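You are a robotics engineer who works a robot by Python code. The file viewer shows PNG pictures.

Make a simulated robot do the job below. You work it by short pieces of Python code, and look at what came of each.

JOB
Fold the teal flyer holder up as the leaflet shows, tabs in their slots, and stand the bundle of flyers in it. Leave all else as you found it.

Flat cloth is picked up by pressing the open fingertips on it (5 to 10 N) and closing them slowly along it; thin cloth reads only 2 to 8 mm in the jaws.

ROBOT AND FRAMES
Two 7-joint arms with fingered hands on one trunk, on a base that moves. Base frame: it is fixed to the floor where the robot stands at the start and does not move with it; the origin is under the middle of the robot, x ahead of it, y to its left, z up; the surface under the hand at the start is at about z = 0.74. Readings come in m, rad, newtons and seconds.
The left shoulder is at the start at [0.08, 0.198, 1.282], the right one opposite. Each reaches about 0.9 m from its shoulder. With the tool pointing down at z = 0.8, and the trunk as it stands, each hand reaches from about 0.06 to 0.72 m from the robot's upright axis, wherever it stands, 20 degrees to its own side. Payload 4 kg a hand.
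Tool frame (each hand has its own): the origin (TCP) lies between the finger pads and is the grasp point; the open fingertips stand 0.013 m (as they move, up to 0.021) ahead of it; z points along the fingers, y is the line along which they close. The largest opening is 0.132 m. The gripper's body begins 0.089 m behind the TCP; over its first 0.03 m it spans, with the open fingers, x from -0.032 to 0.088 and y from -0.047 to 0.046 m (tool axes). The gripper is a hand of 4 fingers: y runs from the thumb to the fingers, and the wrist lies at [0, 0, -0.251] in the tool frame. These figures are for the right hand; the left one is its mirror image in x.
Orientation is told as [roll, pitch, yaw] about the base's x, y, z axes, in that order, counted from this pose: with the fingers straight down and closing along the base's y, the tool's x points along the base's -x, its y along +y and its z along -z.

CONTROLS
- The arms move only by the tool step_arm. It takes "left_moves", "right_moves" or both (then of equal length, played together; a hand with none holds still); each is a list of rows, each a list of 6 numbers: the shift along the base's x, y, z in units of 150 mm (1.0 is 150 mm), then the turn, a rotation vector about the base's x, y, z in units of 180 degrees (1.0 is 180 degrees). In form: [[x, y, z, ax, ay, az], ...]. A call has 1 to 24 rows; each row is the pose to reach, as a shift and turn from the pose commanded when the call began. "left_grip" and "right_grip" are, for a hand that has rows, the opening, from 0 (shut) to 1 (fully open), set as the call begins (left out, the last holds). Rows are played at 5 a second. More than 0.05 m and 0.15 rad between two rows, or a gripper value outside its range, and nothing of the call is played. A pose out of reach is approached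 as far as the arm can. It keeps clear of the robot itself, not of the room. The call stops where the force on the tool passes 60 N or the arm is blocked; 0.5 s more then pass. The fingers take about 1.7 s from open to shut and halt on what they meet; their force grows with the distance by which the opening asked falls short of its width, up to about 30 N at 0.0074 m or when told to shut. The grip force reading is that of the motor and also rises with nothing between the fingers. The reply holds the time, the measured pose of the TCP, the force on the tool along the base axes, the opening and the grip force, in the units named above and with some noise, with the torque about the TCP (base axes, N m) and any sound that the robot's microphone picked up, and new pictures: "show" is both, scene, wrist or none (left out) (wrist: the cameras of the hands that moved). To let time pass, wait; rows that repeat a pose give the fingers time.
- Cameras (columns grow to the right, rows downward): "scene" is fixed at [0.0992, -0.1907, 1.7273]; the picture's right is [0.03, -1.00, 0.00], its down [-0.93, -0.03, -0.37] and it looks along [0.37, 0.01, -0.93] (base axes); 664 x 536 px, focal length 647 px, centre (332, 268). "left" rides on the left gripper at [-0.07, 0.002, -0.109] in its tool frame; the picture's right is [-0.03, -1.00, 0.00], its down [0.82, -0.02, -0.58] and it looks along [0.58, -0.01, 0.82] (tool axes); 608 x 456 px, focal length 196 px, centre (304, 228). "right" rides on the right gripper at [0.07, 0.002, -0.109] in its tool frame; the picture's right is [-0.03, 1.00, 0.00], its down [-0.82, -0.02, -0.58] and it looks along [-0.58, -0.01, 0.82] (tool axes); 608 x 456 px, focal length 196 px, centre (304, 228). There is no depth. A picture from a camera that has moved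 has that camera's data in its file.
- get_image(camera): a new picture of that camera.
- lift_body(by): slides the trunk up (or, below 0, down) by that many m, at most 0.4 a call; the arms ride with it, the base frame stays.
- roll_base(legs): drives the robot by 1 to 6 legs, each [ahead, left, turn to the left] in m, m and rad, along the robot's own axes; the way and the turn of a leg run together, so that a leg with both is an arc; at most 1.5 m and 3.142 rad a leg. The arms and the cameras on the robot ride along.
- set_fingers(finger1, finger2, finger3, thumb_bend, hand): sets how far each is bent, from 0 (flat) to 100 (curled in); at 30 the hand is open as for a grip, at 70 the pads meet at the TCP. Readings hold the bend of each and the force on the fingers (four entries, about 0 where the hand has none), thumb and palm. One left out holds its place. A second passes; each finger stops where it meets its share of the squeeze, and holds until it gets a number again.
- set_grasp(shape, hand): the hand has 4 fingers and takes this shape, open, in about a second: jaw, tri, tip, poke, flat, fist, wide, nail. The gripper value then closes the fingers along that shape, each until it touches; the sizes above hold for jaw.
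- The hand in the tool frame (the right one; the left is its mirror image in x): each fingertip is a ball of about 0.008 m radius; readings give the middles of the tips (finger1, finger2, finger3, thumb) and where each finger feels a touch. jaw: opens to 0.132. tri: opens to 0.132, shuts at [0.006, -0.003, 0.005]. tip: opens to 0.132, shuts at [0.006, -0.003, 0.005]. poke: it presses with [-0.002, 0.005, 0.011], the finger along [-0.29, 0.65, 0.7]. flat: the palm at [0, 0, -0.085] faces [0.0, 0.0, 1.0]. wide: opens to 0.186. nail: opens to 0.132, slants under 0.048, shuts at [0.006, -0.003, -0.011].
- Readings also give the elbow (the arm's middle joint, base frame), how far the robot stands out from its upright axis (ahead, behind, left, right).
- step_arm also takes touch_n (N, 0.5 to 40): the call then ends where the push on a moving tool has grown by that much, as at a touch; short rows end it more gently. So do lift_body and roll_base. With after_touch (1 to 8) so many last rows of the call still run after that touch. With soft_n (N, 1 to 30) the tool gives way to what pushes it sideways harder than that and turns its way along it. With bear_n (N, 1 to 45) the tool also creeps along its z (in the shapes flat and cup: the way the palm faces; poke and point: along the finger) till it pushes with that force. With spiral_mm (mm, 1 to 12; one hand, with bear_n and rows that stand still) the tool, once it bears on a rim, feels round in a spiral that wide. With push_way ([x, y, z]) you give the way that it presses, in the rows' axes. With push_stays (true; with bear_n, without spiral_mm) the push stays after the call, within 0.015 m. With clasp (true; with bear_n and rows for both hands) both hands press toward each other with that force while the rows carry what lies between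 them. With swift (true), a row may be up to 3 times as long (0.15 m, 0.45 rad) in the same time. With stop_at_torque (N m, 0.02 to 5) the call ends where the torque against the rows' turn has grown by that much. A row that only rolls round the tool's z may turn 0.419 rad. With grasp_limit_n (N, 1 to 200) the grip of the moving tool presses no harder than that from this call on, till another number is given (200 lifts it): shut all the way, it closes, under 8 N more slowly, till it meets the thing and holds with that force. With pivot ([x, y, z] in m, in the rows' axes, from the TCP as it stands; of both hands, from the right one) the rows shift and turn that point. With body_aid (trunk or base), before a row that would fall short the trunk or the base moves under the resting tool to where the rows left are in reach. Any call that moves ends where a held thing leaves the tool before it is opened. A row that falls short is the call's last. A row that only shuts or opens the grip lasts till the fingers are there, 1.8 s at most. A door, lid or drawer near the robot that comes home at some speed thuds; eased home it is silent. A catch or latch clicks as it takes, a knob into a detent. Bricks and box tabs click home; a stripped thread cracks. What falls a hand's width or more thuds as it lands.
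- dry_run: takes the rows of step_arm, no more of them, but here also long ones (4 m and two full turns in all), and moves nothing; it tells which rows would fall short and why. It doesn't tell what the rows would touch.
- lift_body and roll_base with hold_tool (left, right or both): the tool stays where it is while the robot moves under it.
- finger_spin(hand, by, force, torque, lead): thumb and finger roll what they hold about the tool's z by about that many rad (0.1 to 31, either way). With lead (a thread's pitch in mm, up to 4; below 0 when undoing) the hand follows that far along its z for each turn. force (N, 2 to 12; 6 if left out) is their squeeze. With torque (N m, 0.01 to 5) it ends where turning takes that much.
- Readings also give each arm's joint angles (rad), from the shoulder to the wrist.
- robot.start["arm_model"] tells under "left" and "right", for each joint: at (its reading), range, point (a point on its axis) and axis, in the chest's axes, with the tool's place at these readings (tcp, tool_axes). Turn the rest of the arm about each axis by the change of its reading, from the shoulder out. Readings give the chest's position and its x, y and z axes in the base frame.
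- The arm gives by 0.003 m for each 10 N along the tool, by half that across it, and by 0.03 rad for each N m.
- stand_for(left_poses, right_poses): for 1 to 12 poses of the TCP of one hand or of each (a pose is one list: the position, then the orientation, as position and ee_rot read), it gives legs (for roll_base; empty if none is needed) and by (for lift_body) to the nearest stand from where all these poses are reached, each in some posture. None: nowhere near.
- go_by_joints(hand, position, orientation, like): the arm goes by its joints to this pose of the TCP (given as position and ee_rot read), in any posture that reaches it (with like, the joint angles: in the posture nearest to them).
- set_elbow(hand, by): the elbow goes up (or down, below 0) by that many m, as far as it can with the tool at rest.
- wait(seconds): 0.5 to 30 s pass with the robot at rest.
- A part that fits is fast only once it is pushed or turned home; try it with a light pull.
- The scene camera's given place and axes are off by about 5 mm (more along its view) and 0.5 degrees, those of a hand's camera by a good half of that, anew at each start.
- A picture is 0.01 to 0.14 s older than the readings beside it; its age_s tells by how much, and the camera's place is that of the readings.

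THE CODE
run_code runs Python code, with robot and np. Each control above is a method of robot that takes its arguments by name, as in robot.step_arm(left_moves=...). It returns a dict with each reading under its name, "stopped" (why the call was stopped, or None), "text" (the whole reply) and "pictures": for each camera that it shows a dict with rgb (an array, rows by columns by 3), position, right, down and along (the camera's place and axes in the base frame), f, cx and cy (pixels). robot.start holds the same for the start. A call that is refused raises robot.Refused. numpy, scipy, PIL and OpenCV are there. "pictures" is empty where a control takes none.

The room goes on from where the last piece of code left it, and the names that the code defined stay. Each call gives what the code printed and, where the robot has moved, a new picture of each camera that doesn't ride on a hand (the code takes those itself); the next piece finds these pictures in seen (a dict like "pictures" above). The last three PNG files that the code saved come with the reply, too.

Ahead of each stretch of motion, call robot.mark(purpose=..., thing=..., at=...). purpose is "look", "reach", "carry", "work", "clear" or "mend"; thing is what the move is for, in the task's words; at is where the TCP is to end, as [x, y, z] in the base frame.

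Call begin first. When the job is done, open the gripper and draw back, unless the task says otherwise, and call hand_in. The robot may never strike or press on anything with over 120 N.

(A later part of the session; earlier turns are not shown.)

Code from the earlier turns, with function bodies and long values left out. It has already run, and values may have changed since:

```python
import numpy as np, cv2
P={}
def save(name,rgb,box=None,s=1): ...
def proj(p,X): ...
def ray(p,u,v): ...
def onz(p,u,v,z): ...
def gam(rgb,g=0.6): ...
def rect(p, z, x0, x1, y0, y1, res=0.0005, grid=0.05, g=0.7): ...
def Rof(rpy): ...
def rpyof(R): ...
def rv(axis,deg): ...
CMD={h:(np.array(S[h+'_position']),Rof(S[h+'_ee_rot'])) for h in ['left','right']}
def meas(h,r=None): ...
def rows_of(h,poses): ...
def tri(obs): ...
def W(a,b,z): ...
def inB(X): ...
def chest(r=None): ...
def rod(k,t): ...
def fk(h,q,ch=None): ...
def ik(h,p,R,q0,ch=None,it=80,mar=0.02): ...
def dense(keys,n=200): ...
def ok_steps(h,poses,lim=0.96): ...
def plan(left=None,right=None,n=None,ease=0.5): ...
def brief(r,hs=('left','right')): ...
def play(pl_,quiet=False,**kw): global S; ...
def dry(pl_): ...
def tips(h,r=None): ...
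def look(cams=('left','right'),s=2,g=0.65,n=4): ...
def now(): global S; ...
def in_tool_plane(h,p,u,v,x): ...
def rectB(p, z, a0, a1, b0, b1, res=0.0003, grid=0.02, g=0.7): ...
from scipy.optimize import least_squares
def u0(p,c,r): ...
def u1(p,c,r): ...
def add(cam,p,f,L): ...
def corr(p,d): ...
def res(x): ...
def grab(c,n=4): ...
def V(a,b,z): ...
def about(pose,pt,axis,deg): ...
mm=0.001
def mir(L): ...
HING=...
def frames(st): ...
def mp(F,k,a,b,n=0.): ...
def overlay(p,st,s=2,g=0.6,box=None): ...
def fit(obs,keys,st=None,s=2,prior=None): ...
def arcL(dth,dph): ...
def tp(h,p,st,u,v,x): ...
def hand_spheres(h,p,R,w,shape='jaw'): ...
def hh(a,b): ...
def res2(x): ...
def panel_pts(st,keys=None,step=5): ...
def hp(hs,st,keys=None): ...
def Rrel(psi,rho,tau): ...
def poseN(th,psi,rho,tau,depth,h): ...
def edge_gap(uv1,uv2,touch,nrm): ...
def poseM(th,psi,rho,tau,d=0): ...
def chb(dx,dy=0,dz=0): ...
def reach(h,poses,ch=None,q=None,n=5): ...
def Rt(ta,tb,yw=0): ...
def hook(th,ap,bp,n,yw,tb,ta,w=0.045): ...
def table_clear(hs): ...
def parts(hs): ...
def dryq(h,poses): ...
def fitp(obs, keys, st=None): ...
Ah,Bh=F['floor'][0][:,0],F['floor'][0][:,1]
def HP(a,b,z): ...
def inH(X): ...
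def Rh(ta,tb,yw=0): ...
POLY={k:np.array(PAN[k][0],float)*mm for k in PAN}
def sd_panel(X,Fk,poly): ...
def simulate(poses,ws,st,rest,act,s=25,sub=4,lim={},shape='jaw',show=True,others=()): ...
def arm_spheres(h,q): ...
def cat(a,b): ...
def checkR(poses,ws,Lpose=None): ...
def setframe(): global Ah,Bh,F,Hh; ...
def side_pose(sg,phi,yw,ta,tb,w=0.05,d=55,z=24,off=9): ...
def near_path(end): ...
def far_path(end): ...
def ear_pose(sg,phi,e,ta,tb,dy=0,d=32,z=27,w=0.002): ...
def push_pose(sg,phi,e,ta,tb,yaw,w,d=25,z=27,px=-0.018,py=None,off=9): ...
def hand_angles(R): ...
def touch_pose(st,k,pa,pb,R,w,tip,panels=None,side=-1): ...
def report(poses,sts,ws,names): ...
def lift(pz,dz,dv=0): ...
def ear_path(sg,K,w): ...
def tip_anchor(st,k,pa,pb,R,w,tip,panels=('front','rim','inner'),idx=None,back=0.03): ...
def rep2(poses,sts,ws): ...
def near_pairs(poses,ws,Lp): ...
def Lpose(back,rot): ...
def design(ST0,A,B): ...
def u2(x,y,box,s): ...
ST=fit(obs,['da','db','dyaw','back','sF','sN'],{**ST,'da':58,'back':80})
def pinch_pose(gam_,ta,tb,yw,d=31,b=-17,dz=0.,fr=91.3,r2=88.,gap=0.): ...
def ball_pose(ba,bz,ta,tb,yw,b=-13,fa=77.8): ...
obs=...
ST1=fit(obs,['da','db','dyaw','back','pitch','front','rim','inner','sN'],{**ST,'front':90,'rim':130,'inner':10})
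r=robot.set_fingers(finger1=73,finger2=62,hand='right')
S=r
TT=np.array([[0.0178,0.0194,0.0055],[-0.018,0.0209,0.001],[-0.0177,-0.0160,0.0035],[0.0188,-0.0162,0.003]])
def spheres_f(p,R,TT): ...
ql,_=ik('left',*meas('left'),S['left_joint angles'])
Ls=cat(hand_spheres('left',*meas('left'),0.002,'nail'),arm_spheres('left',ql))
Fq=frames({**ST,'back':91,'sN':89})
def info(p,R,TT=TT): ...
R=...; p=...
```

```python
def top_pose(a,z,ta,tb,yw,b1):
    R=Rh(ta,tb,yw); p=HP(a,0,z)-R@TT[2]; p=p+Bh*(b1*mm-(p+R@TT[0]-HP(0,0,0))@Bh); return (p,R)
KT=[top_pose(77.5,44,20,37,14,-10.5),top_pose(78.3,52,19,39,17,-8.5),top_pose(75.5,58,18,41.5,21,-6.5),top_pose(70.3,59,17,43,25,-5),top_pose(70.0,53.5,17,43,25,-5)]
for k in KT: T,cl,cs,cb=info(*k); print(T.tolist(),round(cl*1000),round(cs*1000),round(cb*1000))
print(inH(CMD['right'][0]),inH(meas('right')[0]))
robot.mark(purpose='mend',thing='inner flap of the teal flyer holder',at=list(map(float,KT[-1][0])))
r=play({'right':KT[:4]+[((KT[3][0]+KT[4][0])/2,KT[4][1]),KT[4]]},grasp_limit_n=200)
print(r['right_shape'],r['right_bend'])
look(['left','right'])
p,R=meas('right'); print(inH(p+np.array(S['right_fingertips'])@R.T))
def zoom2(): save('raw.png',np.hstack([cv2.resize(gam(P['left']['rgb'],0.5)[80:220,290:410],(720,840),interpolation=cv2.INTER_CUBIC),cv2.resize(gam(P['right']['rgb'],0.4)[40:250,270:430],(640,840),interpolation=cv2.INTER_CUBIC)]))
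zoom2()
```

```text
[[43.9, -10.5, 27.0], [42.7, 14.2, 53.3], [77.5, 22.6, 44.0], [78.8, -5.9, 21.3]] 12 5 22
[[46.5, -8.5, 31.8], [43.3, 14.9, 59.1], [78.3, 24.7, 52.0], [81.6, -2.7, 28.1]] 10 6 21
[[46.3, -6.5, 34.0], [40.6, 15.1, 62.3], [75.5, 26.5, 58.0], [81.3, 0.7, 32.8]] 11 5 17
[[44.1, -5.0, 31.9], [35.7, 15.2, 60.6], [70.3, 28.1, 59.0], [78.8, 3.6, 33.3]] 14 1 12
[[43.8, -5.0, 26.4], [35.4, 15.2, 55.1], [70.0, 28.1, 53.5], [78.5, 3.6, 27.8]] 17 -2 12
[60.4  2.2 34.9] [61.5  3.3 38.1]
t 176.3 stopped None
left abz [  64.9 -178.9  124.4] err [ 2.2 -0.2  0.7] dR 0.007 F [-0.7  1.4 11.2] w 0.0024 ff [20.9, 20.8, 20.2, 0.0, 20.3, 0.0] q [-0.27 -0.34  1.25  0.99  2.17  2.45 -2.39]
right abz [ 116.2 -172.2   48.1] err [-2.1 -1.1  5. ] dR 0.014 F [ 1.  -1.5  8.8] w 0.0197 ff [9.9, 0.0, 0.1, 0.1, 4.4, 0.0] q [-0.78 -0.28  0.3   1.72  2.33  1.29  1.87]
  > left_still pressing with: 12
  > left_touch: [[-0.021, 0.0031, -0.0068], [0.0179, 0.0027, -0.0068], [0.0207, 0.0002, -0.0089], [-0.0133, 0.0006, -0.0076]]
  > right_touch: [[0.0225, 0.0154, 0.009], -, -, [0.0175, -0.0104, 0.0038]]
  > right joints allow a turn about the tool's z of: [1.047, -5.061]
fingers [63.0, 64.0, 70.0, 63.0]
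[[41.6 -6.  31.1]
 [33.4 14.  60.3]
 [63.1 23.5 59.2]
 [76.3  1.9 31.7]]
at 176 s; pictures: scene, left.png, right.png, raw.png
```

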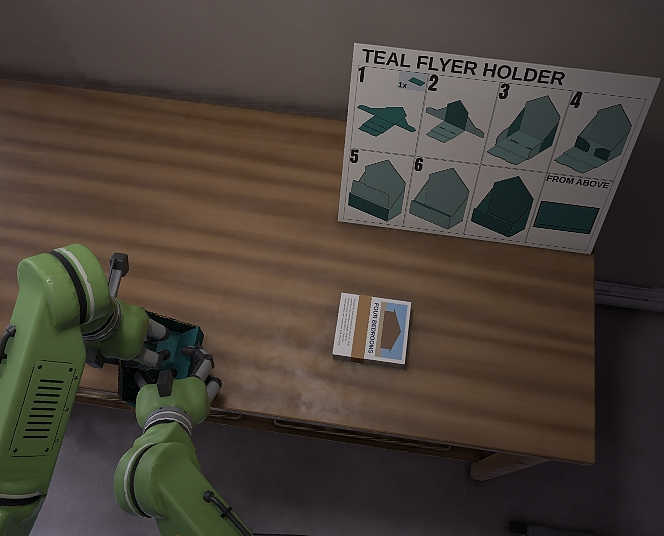

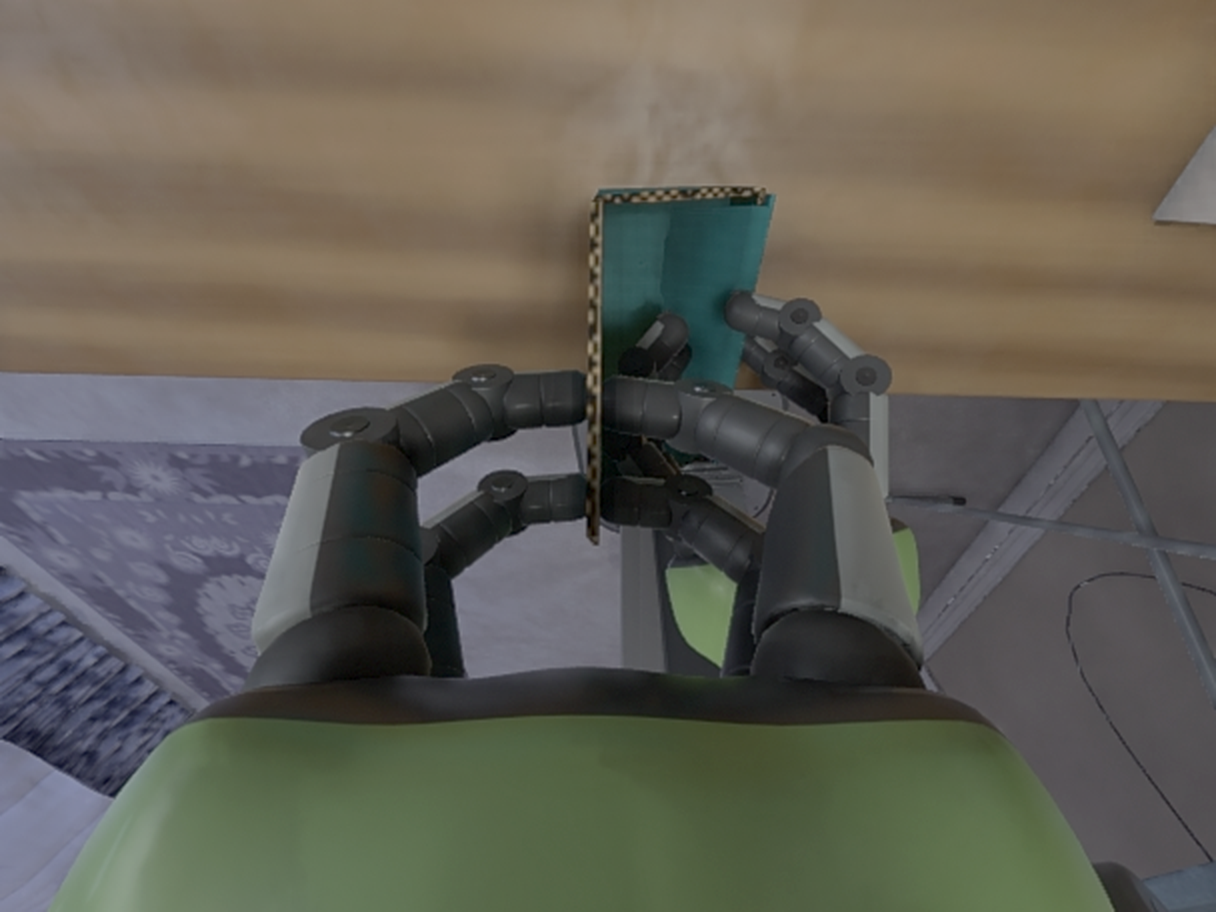

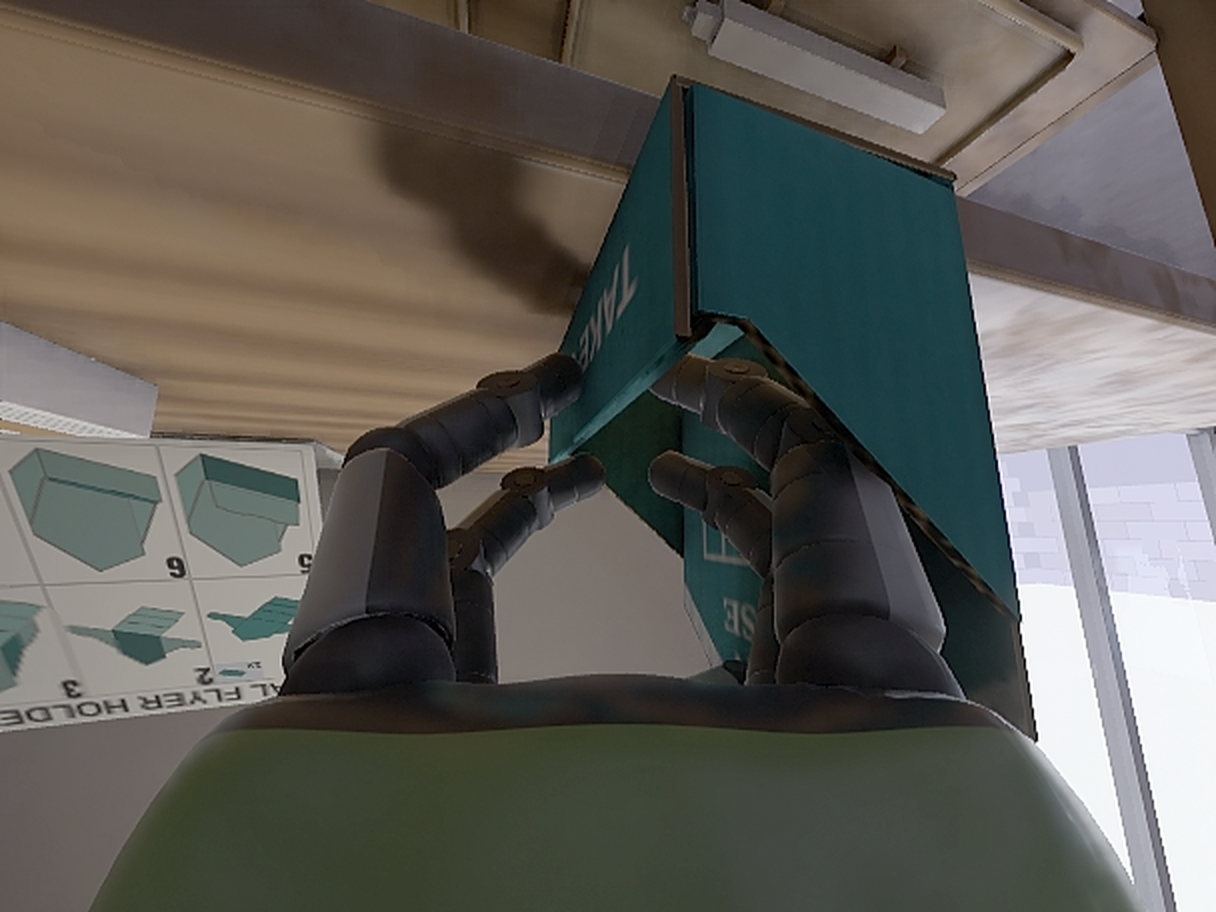

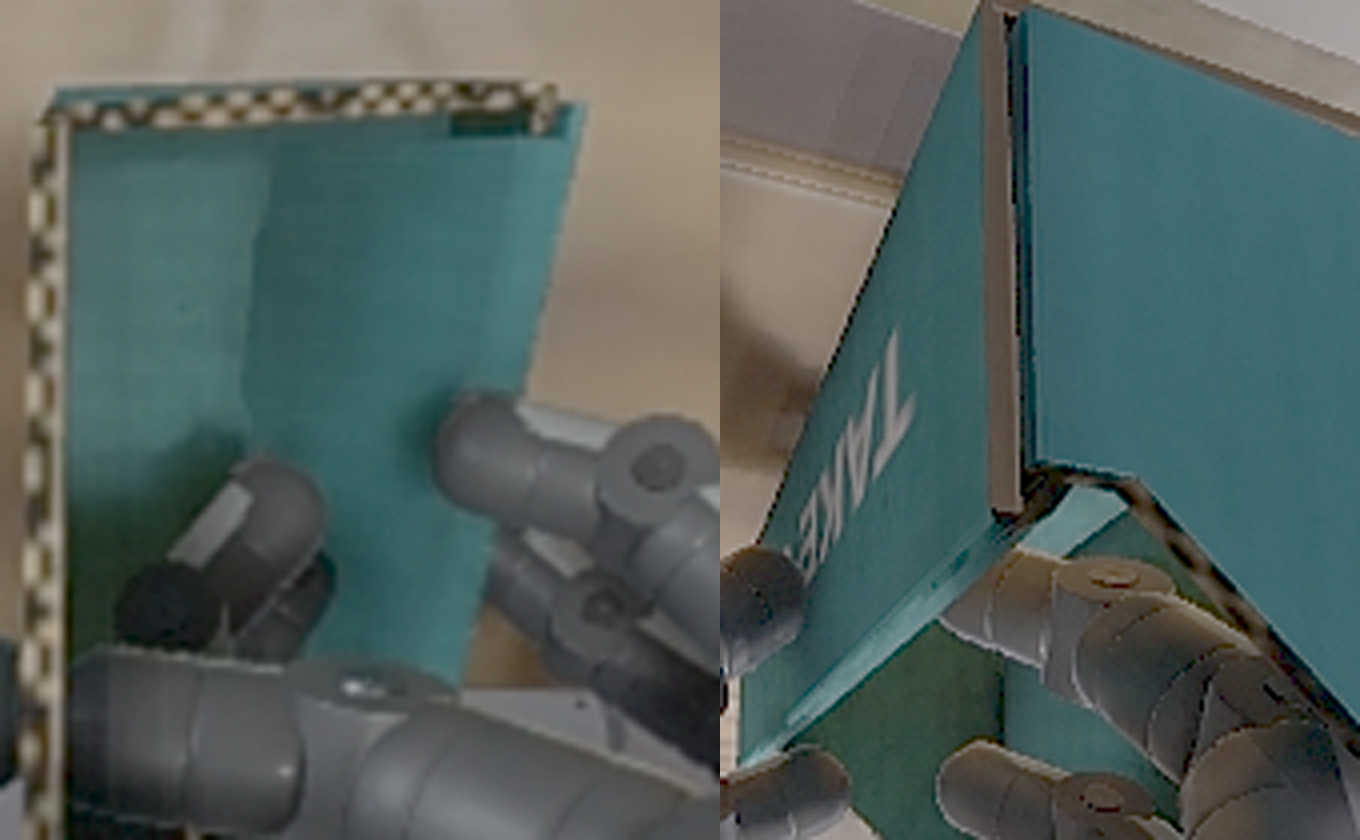

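```python
r=robot.set_fingers(finger3=64,hand='right'); S=r
p,R=meas('right'); T=inH(p+np.array(S['right_fingertips'])@R.T); print(T,r['right_bend'],r['right_finger forces'],r['right_contact_force'],r.get('right_touch'))
print(r['text'][r['text'].find('right_position'):][:900])
look(['left','right']); zoom2()
```

```text
[[44.4 -5.1 33. ]
 [34.8 13.8 61.7]
 [68.1 28.  58.5]
 [77.8  2.  33.2]] [64.0, 64.0, 66.0, 63.0] [10.7, 0.0, 5.9, 0.0, 5.1, 0.0] [-2.0, -1.2, 10.6] [[0.025, 0.0472, -0.0565], None, [-0.0144, -0.0164, 0.0123], [0.0174, -0.0108, 0.0042]]
right_position: [0.3189, 0.0441, 0.7896]
right_ee_rot: [-0.014, -0.789, 0.201]
right_contact_force: [-2.0, -1.2, 10.6]
right_mean force: [-1.98, -1.79, 9.6]
right_torque: [0.12, 0.22, 0.16]
right_gripper_width: 0.0195
right_finger_force: 10.6
right_shape: fingers
right_bend: [64.0, 64.0, 66.0, 63.0]
right_finger forces: [10.7, 0.0, 5.9, 0.0, 5.1, 0.0]
right_fingertips: [[0.0172, 0.0179, 0.006], [-0.018, 0.0209, 0.0006], [-0.0177, -0.0151, 0.0054], [0.0198, -0.016, 0.0035]]
right_touch: [[0.025, 0.0472, -0.0565], -, [-0.0144, -0.0164, 0.0123], [0.0174, -0.0108, 0.0042]]
right_joint angles: [-0.777, -0.279, 0.298, 1.717, 2.32, 1.283, 1.873]
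right_elbow: [-0.0754, -0.2016, 0.9503]
trunk travel left (down, up): [-0.689, 0.151]
robot x, y, heading: [-0.1488, 0.0034, 0.0]
stands out: [0.562, 0.275, 0.281, 0.31]
chest position: [-0.1507, -0.001, 1.2794]
chest axes: [[1.0, 0.0013, 0.0004], [-0.0
at 177 s; pictures: scene, left.png, right.png, raw.png
```

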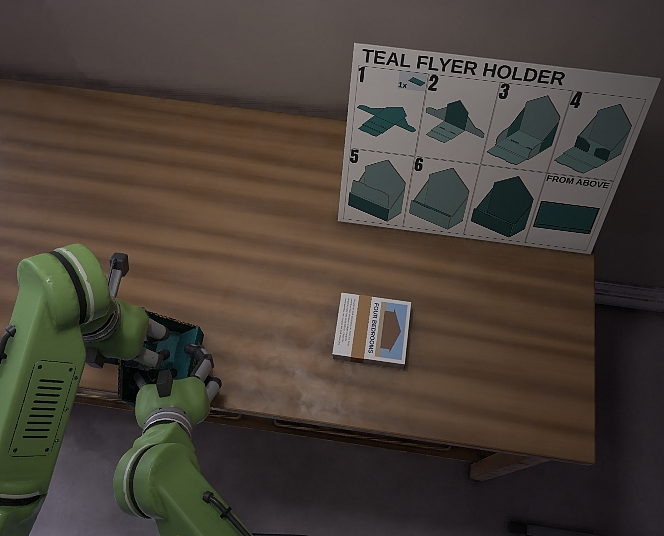

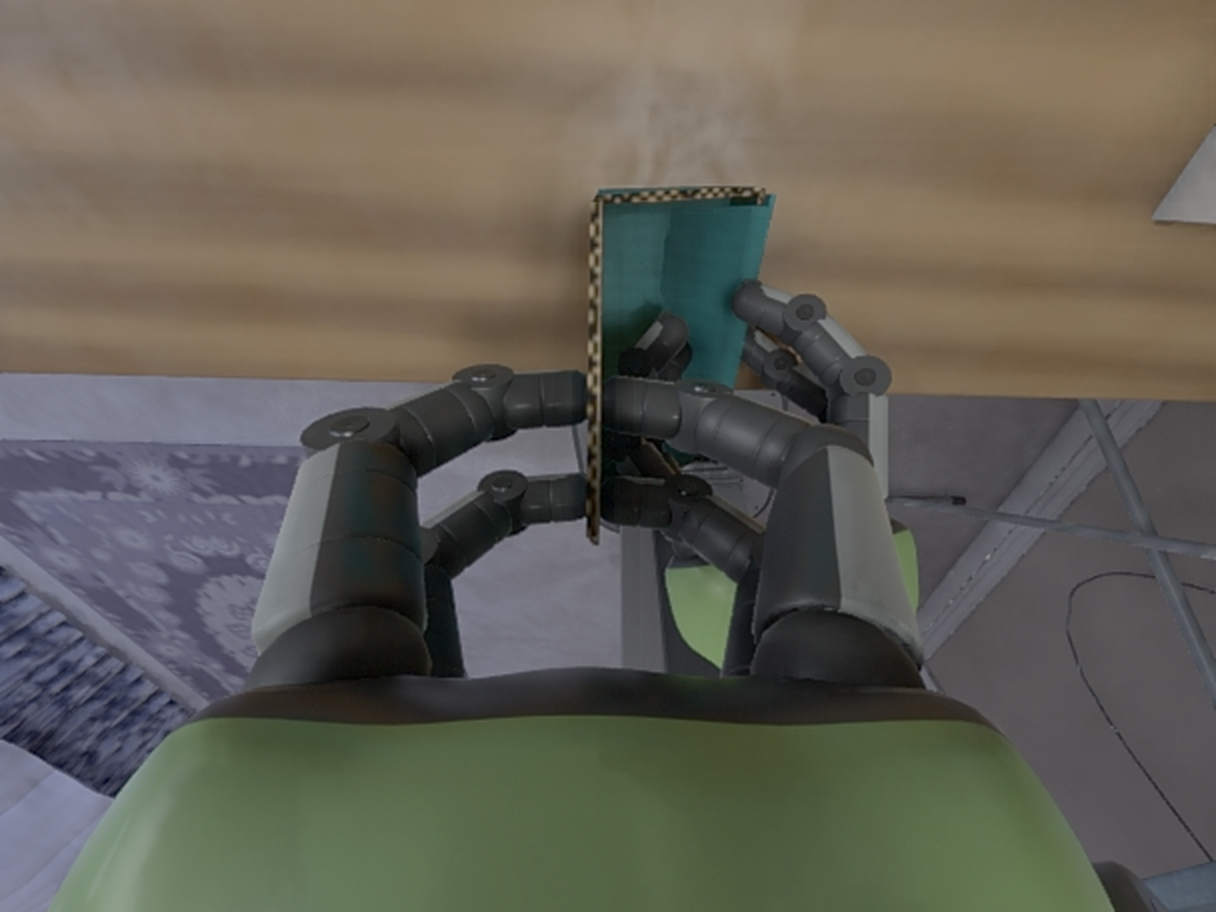

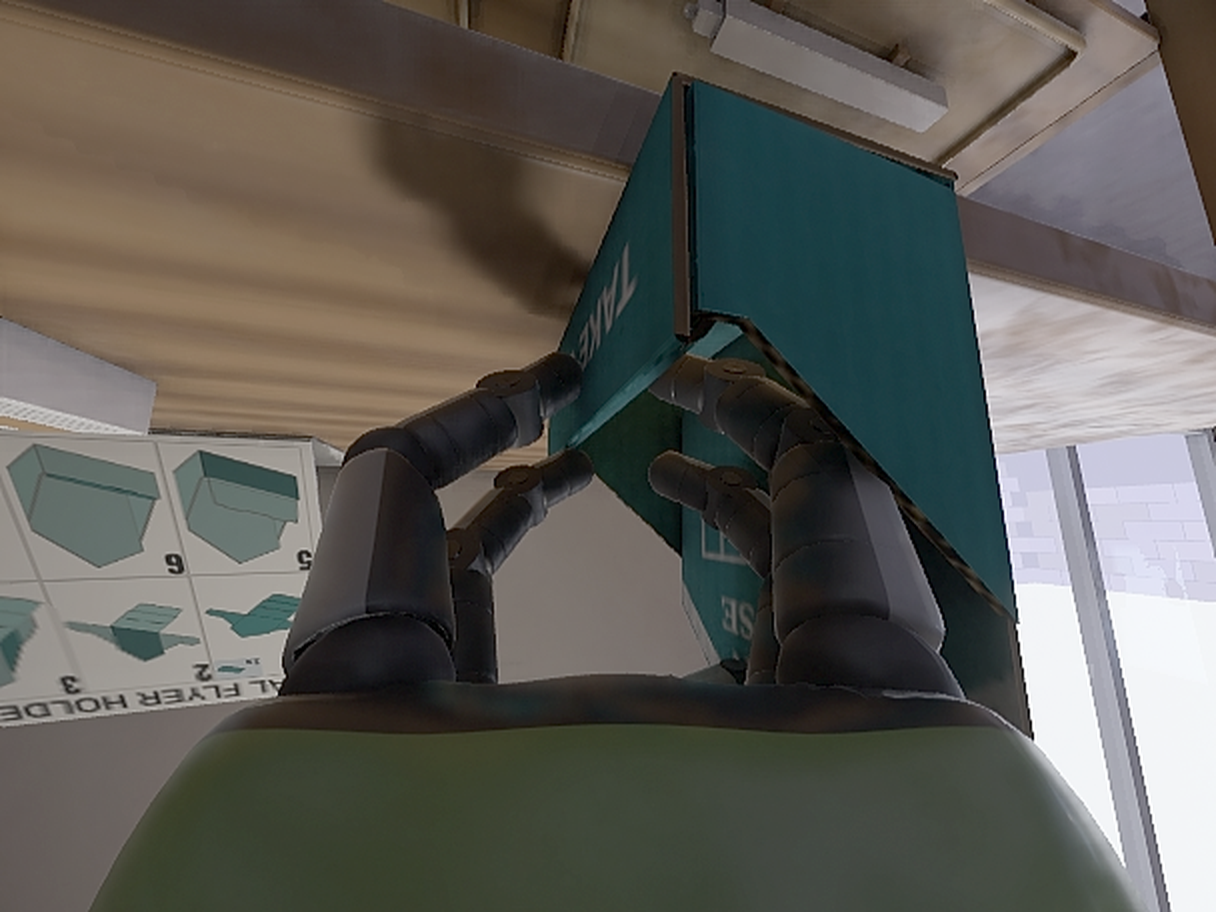

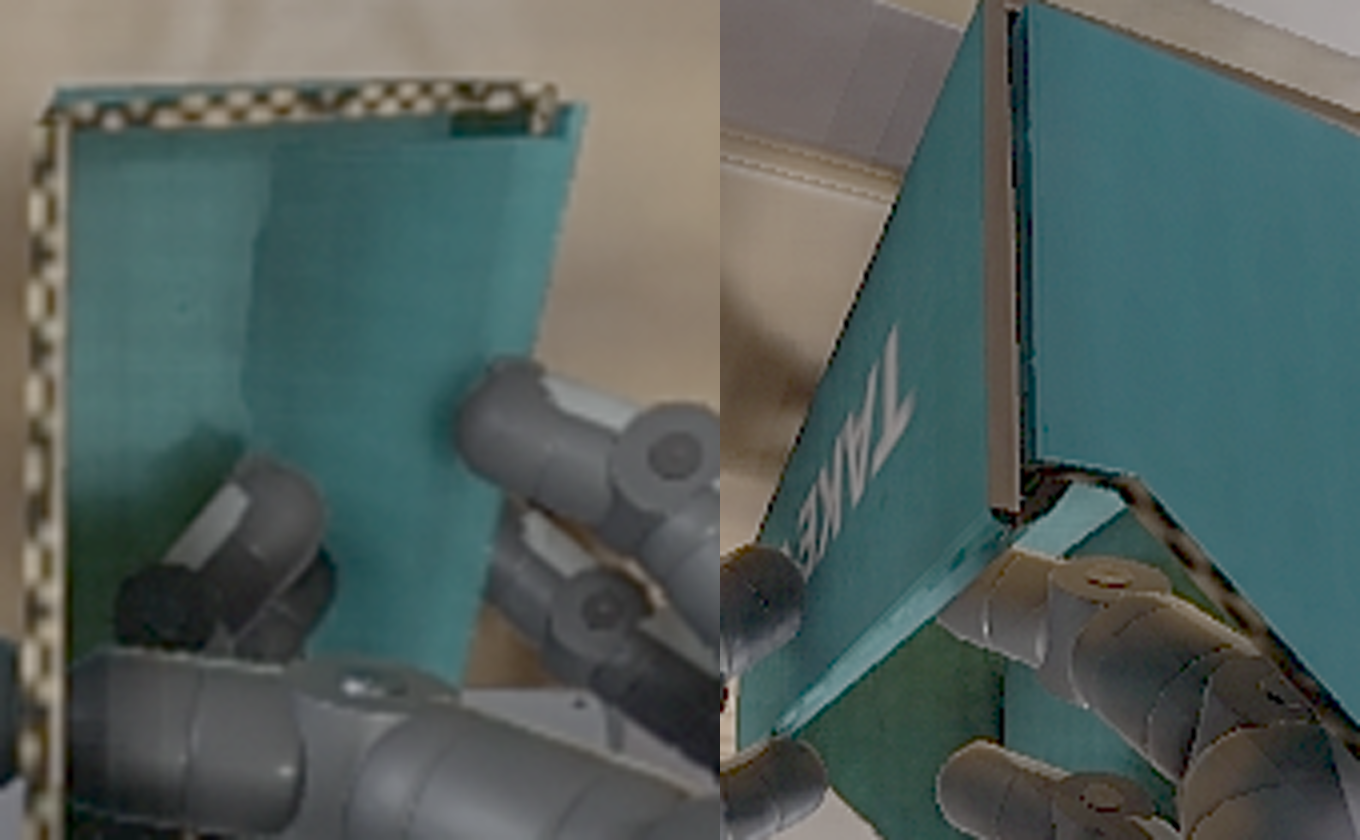

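```python
look(('left','right','scene'))
zoom2()
print({k:v for k,v in S.items() if k not in ('pictures','text')})
print(TT)
```

```text
{'stopped': None, 'time': 177.2, 'left_position': [0.3175, 0.0972, 0.8644], 'left_ee_rot': [0.026, -0.008, -0.128], 'left_contact_force': [3.3, 0.2, 12.8], 'left_mean force': [2.6, -0.02, 11.88], 'left_still pressing with': 12, 'left_torque': [0.08, 0.04, 0.21], 'left_gripper_width': 0.0024, 'left_finger_force': 25.7, 'left_shape': 'nail', 'left_bend': [75.0, 75.0, 76.0, 87.0], 'left_finger forces': [20.6, 20.7, 20.2, 0.0, 20.7, 0.0], 'left_fingertips': [[-0.0177, 0.0095, -0.0122], [0.0178, 0.0089, -0.0125], [0.0183, -0.0059, -0.0138], [-0.0171, -0.0063, -0.013]], 'left_touch': [[-0.0202, 0.0033, -0.0064], [0.0179, 0.0031, -0.0067], [0.0211, -0.0001, -0.0087], [-0.013, 0.0003, -0.0074]], 'left_joint angles': [-0.267, -0.335, 1.255, 0.99, 2.166, 2.45, -2.388], 'left_elbow': [0.0263, 0.1704, 1.0487], 'right_position': [0.3189, 0.0441, 0.7896], 'right_ee_rot': [-0.014, -0.789, 0.201], 'right_contact_force': [-2.0, -1.2, 10.6], 'right_mean force': [-1.98, -1.79, 9.6], 'right_torque': [0.12, 0.22, 0.16], 'right_gripper_width': 0.0195, 'right_finger_force': 10.6, 'right_shape': 'fingers', 'right_bend': [64.0, 64.0, 66.0, 63.0], 'right_finger forces': [10.7, 0.0, 5.9, 0.0, 5.1, 0.0], 'right_fingertips': [[0.0172, 0.0179, 0.006], [-0.018, 0.0209, 0.0006], [-0.0177, -0.0151, 0.0054], [0.0198, -0.016, 0.0035]], 'right_touch': [[0.025, 0.0472, -0.0565], None, [-0.0144, -0.0164, 0.0123], [0.0174, -0.0108, 0.0042]], 'right_joint angles': [-0.777, -0.279, 0.298, 1.717, 2.32, 1.283, 1.873], 'right_elbow': [-0.0754, -0.2016, 0.9503], 'trunk travel left (down, up)': [-0.689, 0.151], 'robot x, y, heading': [-0.1488, 0.0034, 0.0], 'stands out': [0.562, 0.275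, 0.281, 0.31], 'chest position': [-0.1507, -0.001, 1.2794], 'chest axes': [[1.0, 0.0013, 0.0004], [-0.0013, 1.0, 0.0005], [-0.0004, -0.0005, 1.0]]}
[[ 0.0178  0.0194  0.0055]
 [-0.018   0.0209  0.001 ]
 [-0.0177 -0.016   0.0035]
 [ 0.0188 -0.0162  0.003 ]]
at 177 s; pictures: right.png, scene.png, raw.png
```

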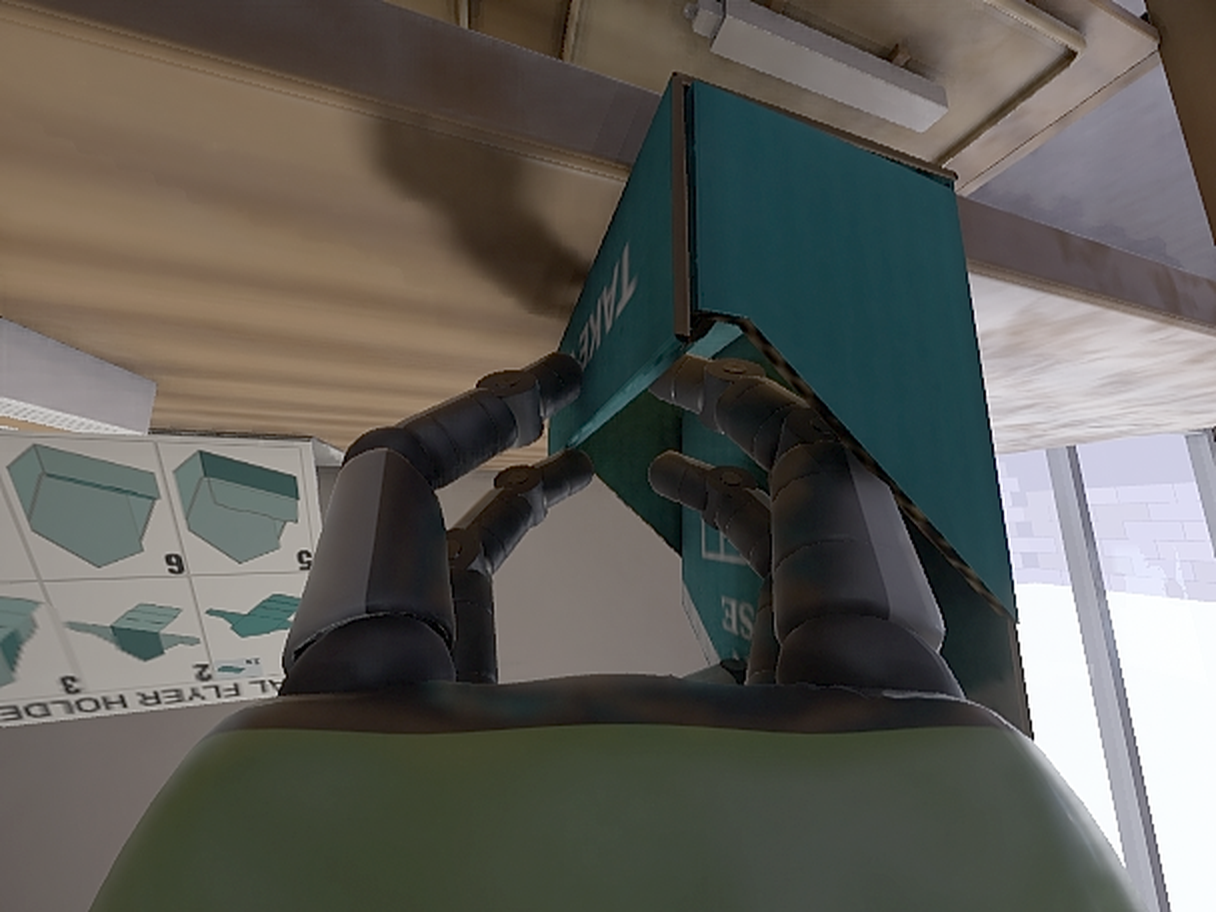

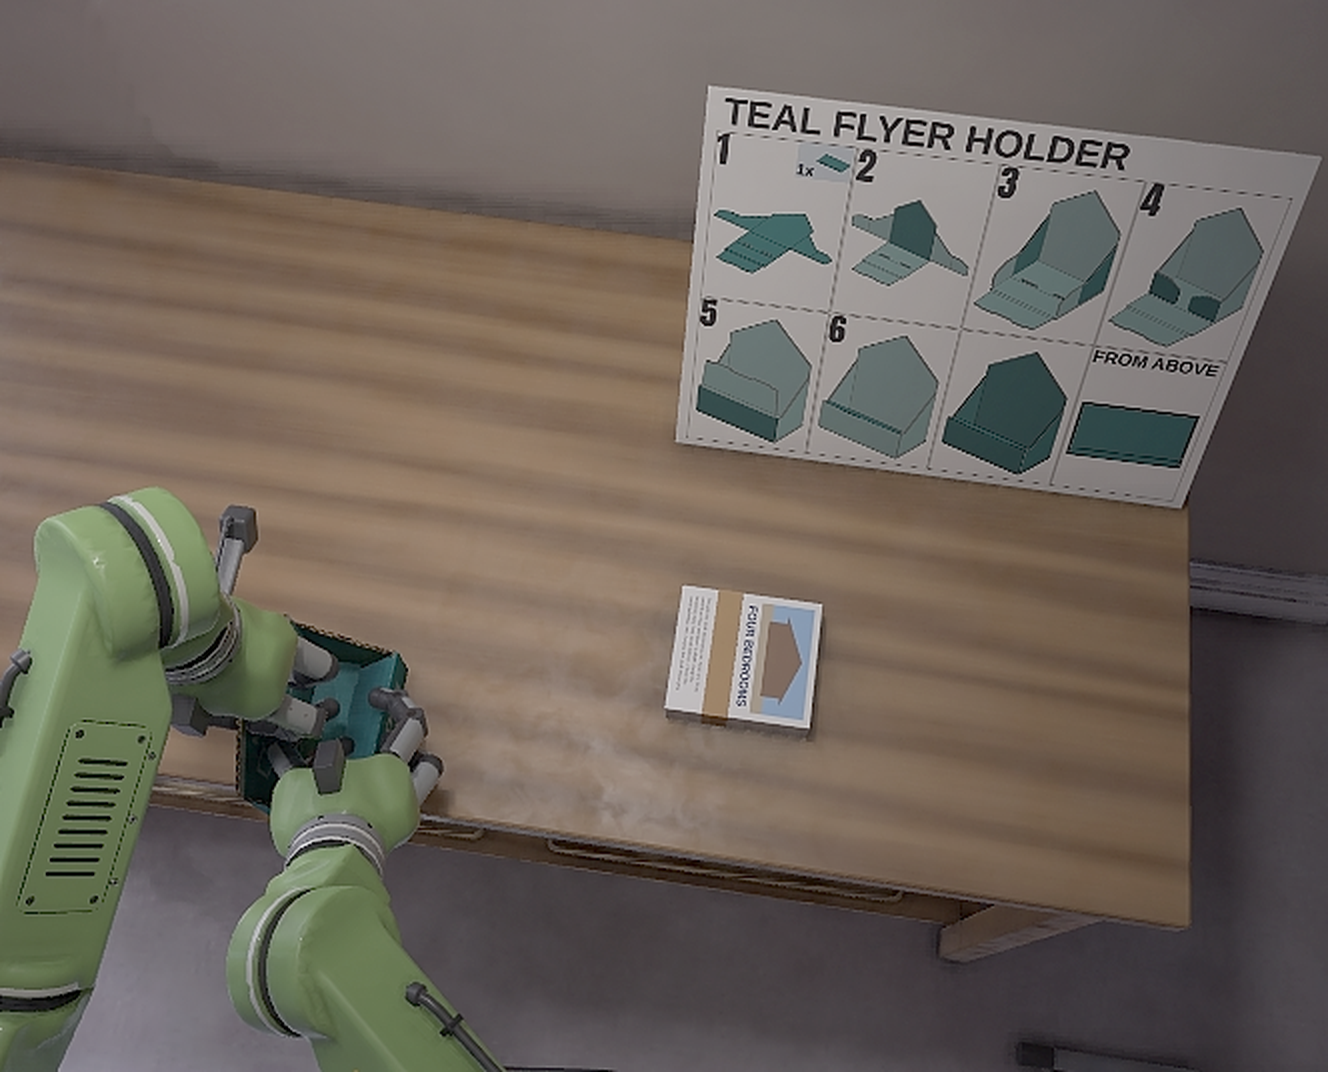

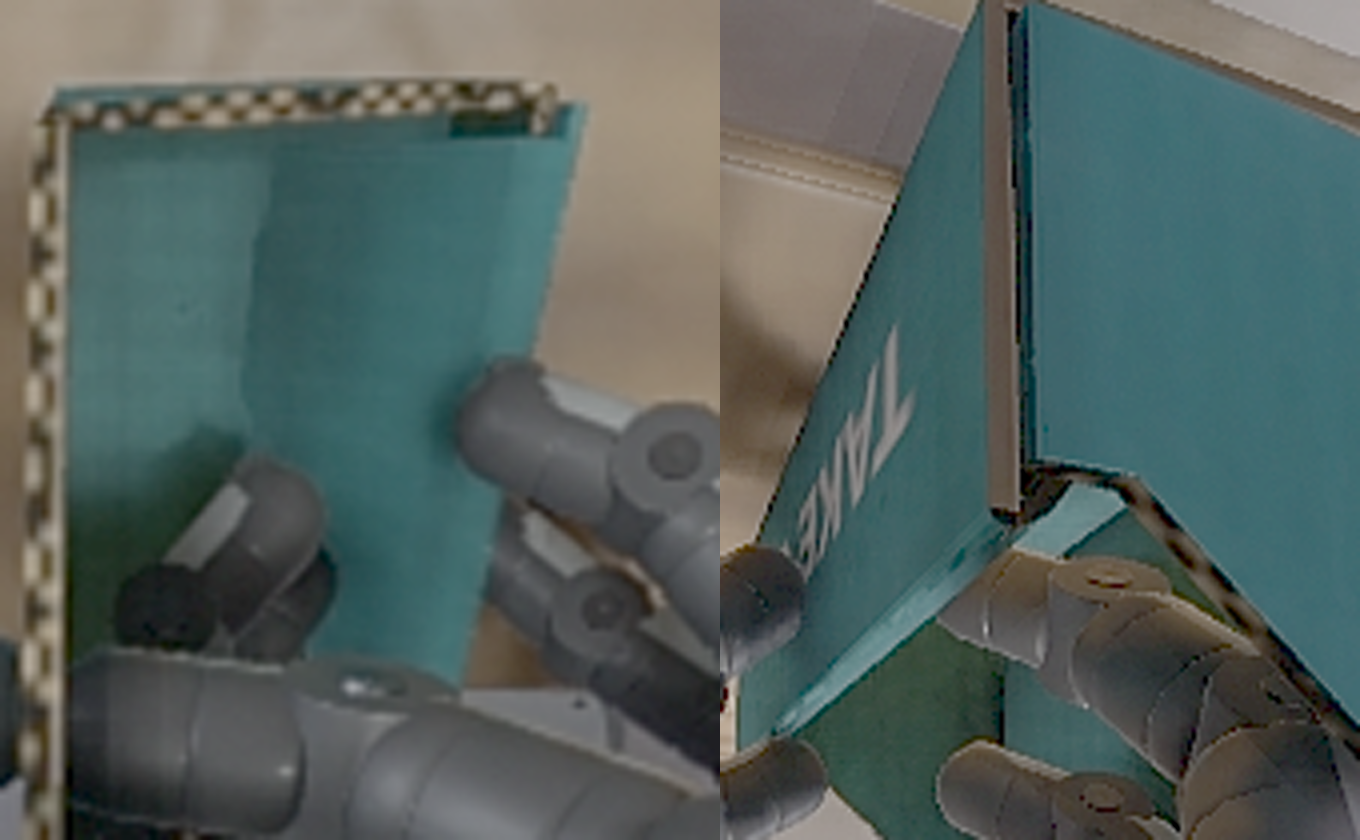

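```python
p,R=meas('right'); TTn=np.array(S['right_fingertips'])
print('tips',inH(p+TTn@R.T))
for t in S['right_touch']:
    if t: print('touch',inH(p+R@np.array(t)))
print(POLY['sN'],POLY['eN'],POLY['inner'],POLY['front'],HING)
Lp=meas('left'); ql=np.array(S['left_joint angles'])
Ls=cat(hand_spheres('left',*Lp,0.002,'nail'),arm_spheres('left',ql)); Fq=frames(ST)
print(hand_angles(R), info(p,R,TTn))
TT=TTn.copy()
for ta,tb,yw,b1 in [(17,43,25,-5),(17,43,25,0),(17,43,25,3),(21,43,25,-3),(21,43,25,0),(21,43,20,0),(25,43,20,0),(25,45,20,2),(21,40,25,-2),(17,39,25,-3),(25,43,25,0)]:
    q_=top_pose(69,58,ta,tb,yw,b1); T,c1,c2,c3=info(*q_,TT)
    print((ta,tb,yw,b1),T.tolist(),'L %.1f side %.1f back %.1f'%(c1*1000,c2*1000,c3*1000))
```

```text
tips [[44.4 -5.1 33. ]
 [34.8 13.8 61.7]
 [68.1 28.  58.5]
 [77.8  2.  33.2]]
touch [ 31.7 -61.7  71.2]
touch [68.6 30.9 51.3]
touch [72.1  2.5 34.4]
[[-0.003  -0.0642]
 [-0.095  -0.0642]
 [-0.0465 -0.122 ]
 [-0.046  -0.1298]
 [-0.0035 -0.1298]] [[-0.0035 -0.1298]
 [-0.046  -0.1298]
 [-0.0455 -0.156 ]
 [-0.0325 -0.1825]
 [-0.008  -0.1825]
 [-0.004  -0.178 ]] [[ 0.1238 -0.0615]
 [ 0.17   -0.0583]
 [ 0.17   -0.046 ]
 [ 0.173  -0.044 ]
 [ 0.173  -0.02  ]
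 [ 0.17   -0.018 ]
 [ 0.17    0.018 ]
 [ 0.173   0.02  ]
 [ 0.173   0.044 ]
 [ 0.17    0.046 ]
 [ 0.17    0.0583]
 [ 0.1238  0.0615]] [[ 0.0692 -0.0657]
 [ 0.1173 -0.0657]
 [ 0.1173  0.0657]
 [ 0.0692  0.0657]] {'back': ('floor', (0, 0), (0, 1, 0)), 'sF': ('back', (0, 64.2), (1, 0, 0)), 'sN': ('back', (0, -64.2), (-1, 0, 0)), 'eF': ('sF', (0, 129.8), (1, 0, 0)), 'eN': ('sN', (0, -129.8), (-1, 0, 0)), 'front': ('floor', (69.2, 0), (0, -1, 0)), 'rim': ('front', (117.3, 0), (0, -1, 0)), 'inner': ('rim', (123.8, 0), (0, -1, 0))}
[16.9 42.6 25. ] (array([[44.4, -5.1, 33. ],
       [34.8, 13.8, 61.7],
       [68.1, 28. , 58.5],
       [77.8,  2. , 33.2]]), np.float64(0.013746024048759164), np.float64(0.0004972455658544556), np.float64(0.010548367712899635))
(17, 43, 25, -5) [[45.3, -5.0, 32.3], [35.7, 13.7, 61.2], [69.0, 27.9, 58.0], [78.6, 2.0, 32.5]] L 14.9 side 0.2 back 11.5
(17, 43, 25, 0) [[45.3, -0.0, 32.3], [35.7, 18.7, 61.2], [69.0, 32.9, 58.0], [78.6, 7.0, 32.5]] L 11.2 side 4.4 back 11.5
(17, 43, 25, 3) [[45.3, 3.0, 32.3], [35.7, 21.7, 61.2], [69.0, 35.9, 58.0], [78.6, 10.0, 32.5]] L 9.2 side 6.3 back 11.5
(21, 43, 25, -3) [[43.6, -3.0, 34.0], [36.0, 15.7, 63.5], [69.0, 29.9, 58.0], [76.8, 4.0, 31.9]] L 12.7 side 3.3 back 14.1
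(21, 43, 25, 0) [[43.6, -0.0, 34.0], [36.0, 18.7, 63.5], [69.0, 32.9, 58.0], [76.8, 7.0, 31.9]] L 10.5 side 5.7 back 14.1
(21, 43, 20, 0) [[40.3, -0.0, 36.4], [35.6, 19.8, 65.8], [69.0, 31.8, 58.0], [73.7, 5.0, 32.2]] L 6.9 side 6.8 back 13.4
(25, 43, 20, 0) [[38.8, -0.0, 38.4], [36.3, 19.8, 68.1], [69.0, 31.8, 58.0], [71.9, 5.0, 31.9]] L 6.3 side 8.5 back 15.3
(25, 45, 20, 2) [[38.4, 2.0, 37.4], [36.1, 20.8, 67.7], [69.0, 32.7, 58.0], [71.5, 6.7, 31.1]] L 8.2 side 7.4 back 14.9
(21, 40, 25, -2) [[44.2, -2.0, 35.7], [36.3, 18.0, 64.2], [69.0, 32.5, 58.0], [77.3, 5.6, 33.2]] L 6.8 side 8.2 back 15.0
(17, 39, 25, -3) [[46.0, -3.0, 34.6], [36.0, 17.4, 62.2], [69.0, 32.0, 58.0], [79.2, 4.7, 34.3]] L 6.0 side 7.2 back 12.5
(25, 43, 25, 0) [[41.9, 0.0, 35.8], [36.5, 18.7, 65.8], [69.0, 32.9, 58.0], [75.0, 7.0, 31.4]] L 10.2 side 7.1 back 15.7
at 177 s; pictures: none, as the robot has not moved
```

```python
def rst(r=None):
    r=r or S; p,R=meas('right',r); T=np.array(r['right_fingertips'])
    print('R tips',inH(p+T@R.T).tolist(),'bend',r['right_bend'],'ff',r['right_finger forces'][:5])
    print('  touch',[None if not t else inH(p+R@np.array(t)).tolist() for t in r['right_touch']])
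    f=np.array(r.get('right_mean force',r['right_contact_force'])); print('  F(a,b,z)',np.round([f@Ah,f@Bh,f[2]],1),'ang',hand_angles(R))
    p,R=meas('left',r); f=np.array(r.get('left_mean force',r['left_contact_force'])); print('L pinch',inH(p+R@np.array([0,0.001,-0.0125])),'F',np.round([f@Ah,f@Bh,f[2]],1),'tq',r['left_torque'],r.get('left_still pressing with'),'stop',r['stopped'])
    for l in r['text'].splitlines():
        if any(k in l.lower() for k in ('sound','click','thud','heard','microph')): print('  >>',l)
rst()
p,R=meas('right'); piv=p+R@((TT[0]+TT[3])/2)
pc,Rc=CMD['right']; Q=Rh(17,39,25)@Rh(17,43,25).T
tgt=(piv+Q@(pc-piv)+Bh*0.001,Q@Rc)
print(inH(tgt[0]),hand_angles(tgt[1]))
robot.mark(purpose='mend',thing='inner flap of the flyer holder',at=list(map(float,tgt[0])))
pl=plan(right=[tgt],n=3); pl['right']+= [pl['right'][-1]]*2
play(pl,quiet=True); rst(); look(); zoom2()
```

```text
R tips [[44.4, -5.1, 33.0], [34.8, 13.8, 61.7], [68.1, 28.0, 58.5], [77.8, 2.0, 33.2]] bend [64.0, 64.0, 66.0, 63.0] ff [10.7, 0.0, 5.9, 0.0, 5.1]
  touch [[31.7, -61.7, 71.2], None, [68.6, 30.9, 51.3], [72.1, 2.5, 34.4]]
  F(a,b,z) [ 2.  -1.7  9.6] ang [16.9 42.6 25. ]
L pinch [  5.7  -0.2 136.9] F [-0.3  2.6 11.9] tq [0.08, 0.04, 0.21] 12 stop None
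[59.3 10.7 42.4] [17. 39. 25.]
R tips [[41.7, -5.8, 31.4], [32.3, 13.7, 60.6], [65.9, 27.9, 57.2], [76.0, 2.4, 33.9]] bend [63.0, 64.0, 66.0, 63.0] ff [4.8, 0.0, 9.5, 0.0, 5.6]
  touch [[45.4, -6.2, 26.8], None, [66.3, 29.4, 49.7], [69.6, 0.8, 32.9]]
  F(a,b,z) [-1.1 -6.1 11.4] ang [17.2 39.5 25.1]
L pinch [  5.7  -0.2 136.8] F [ 1.6  4.6 11.4] tq [0.13, 0.04, 0.2] 12 stop None
at 178 s; pictures: scene, left.png, right.png, raw.png
```

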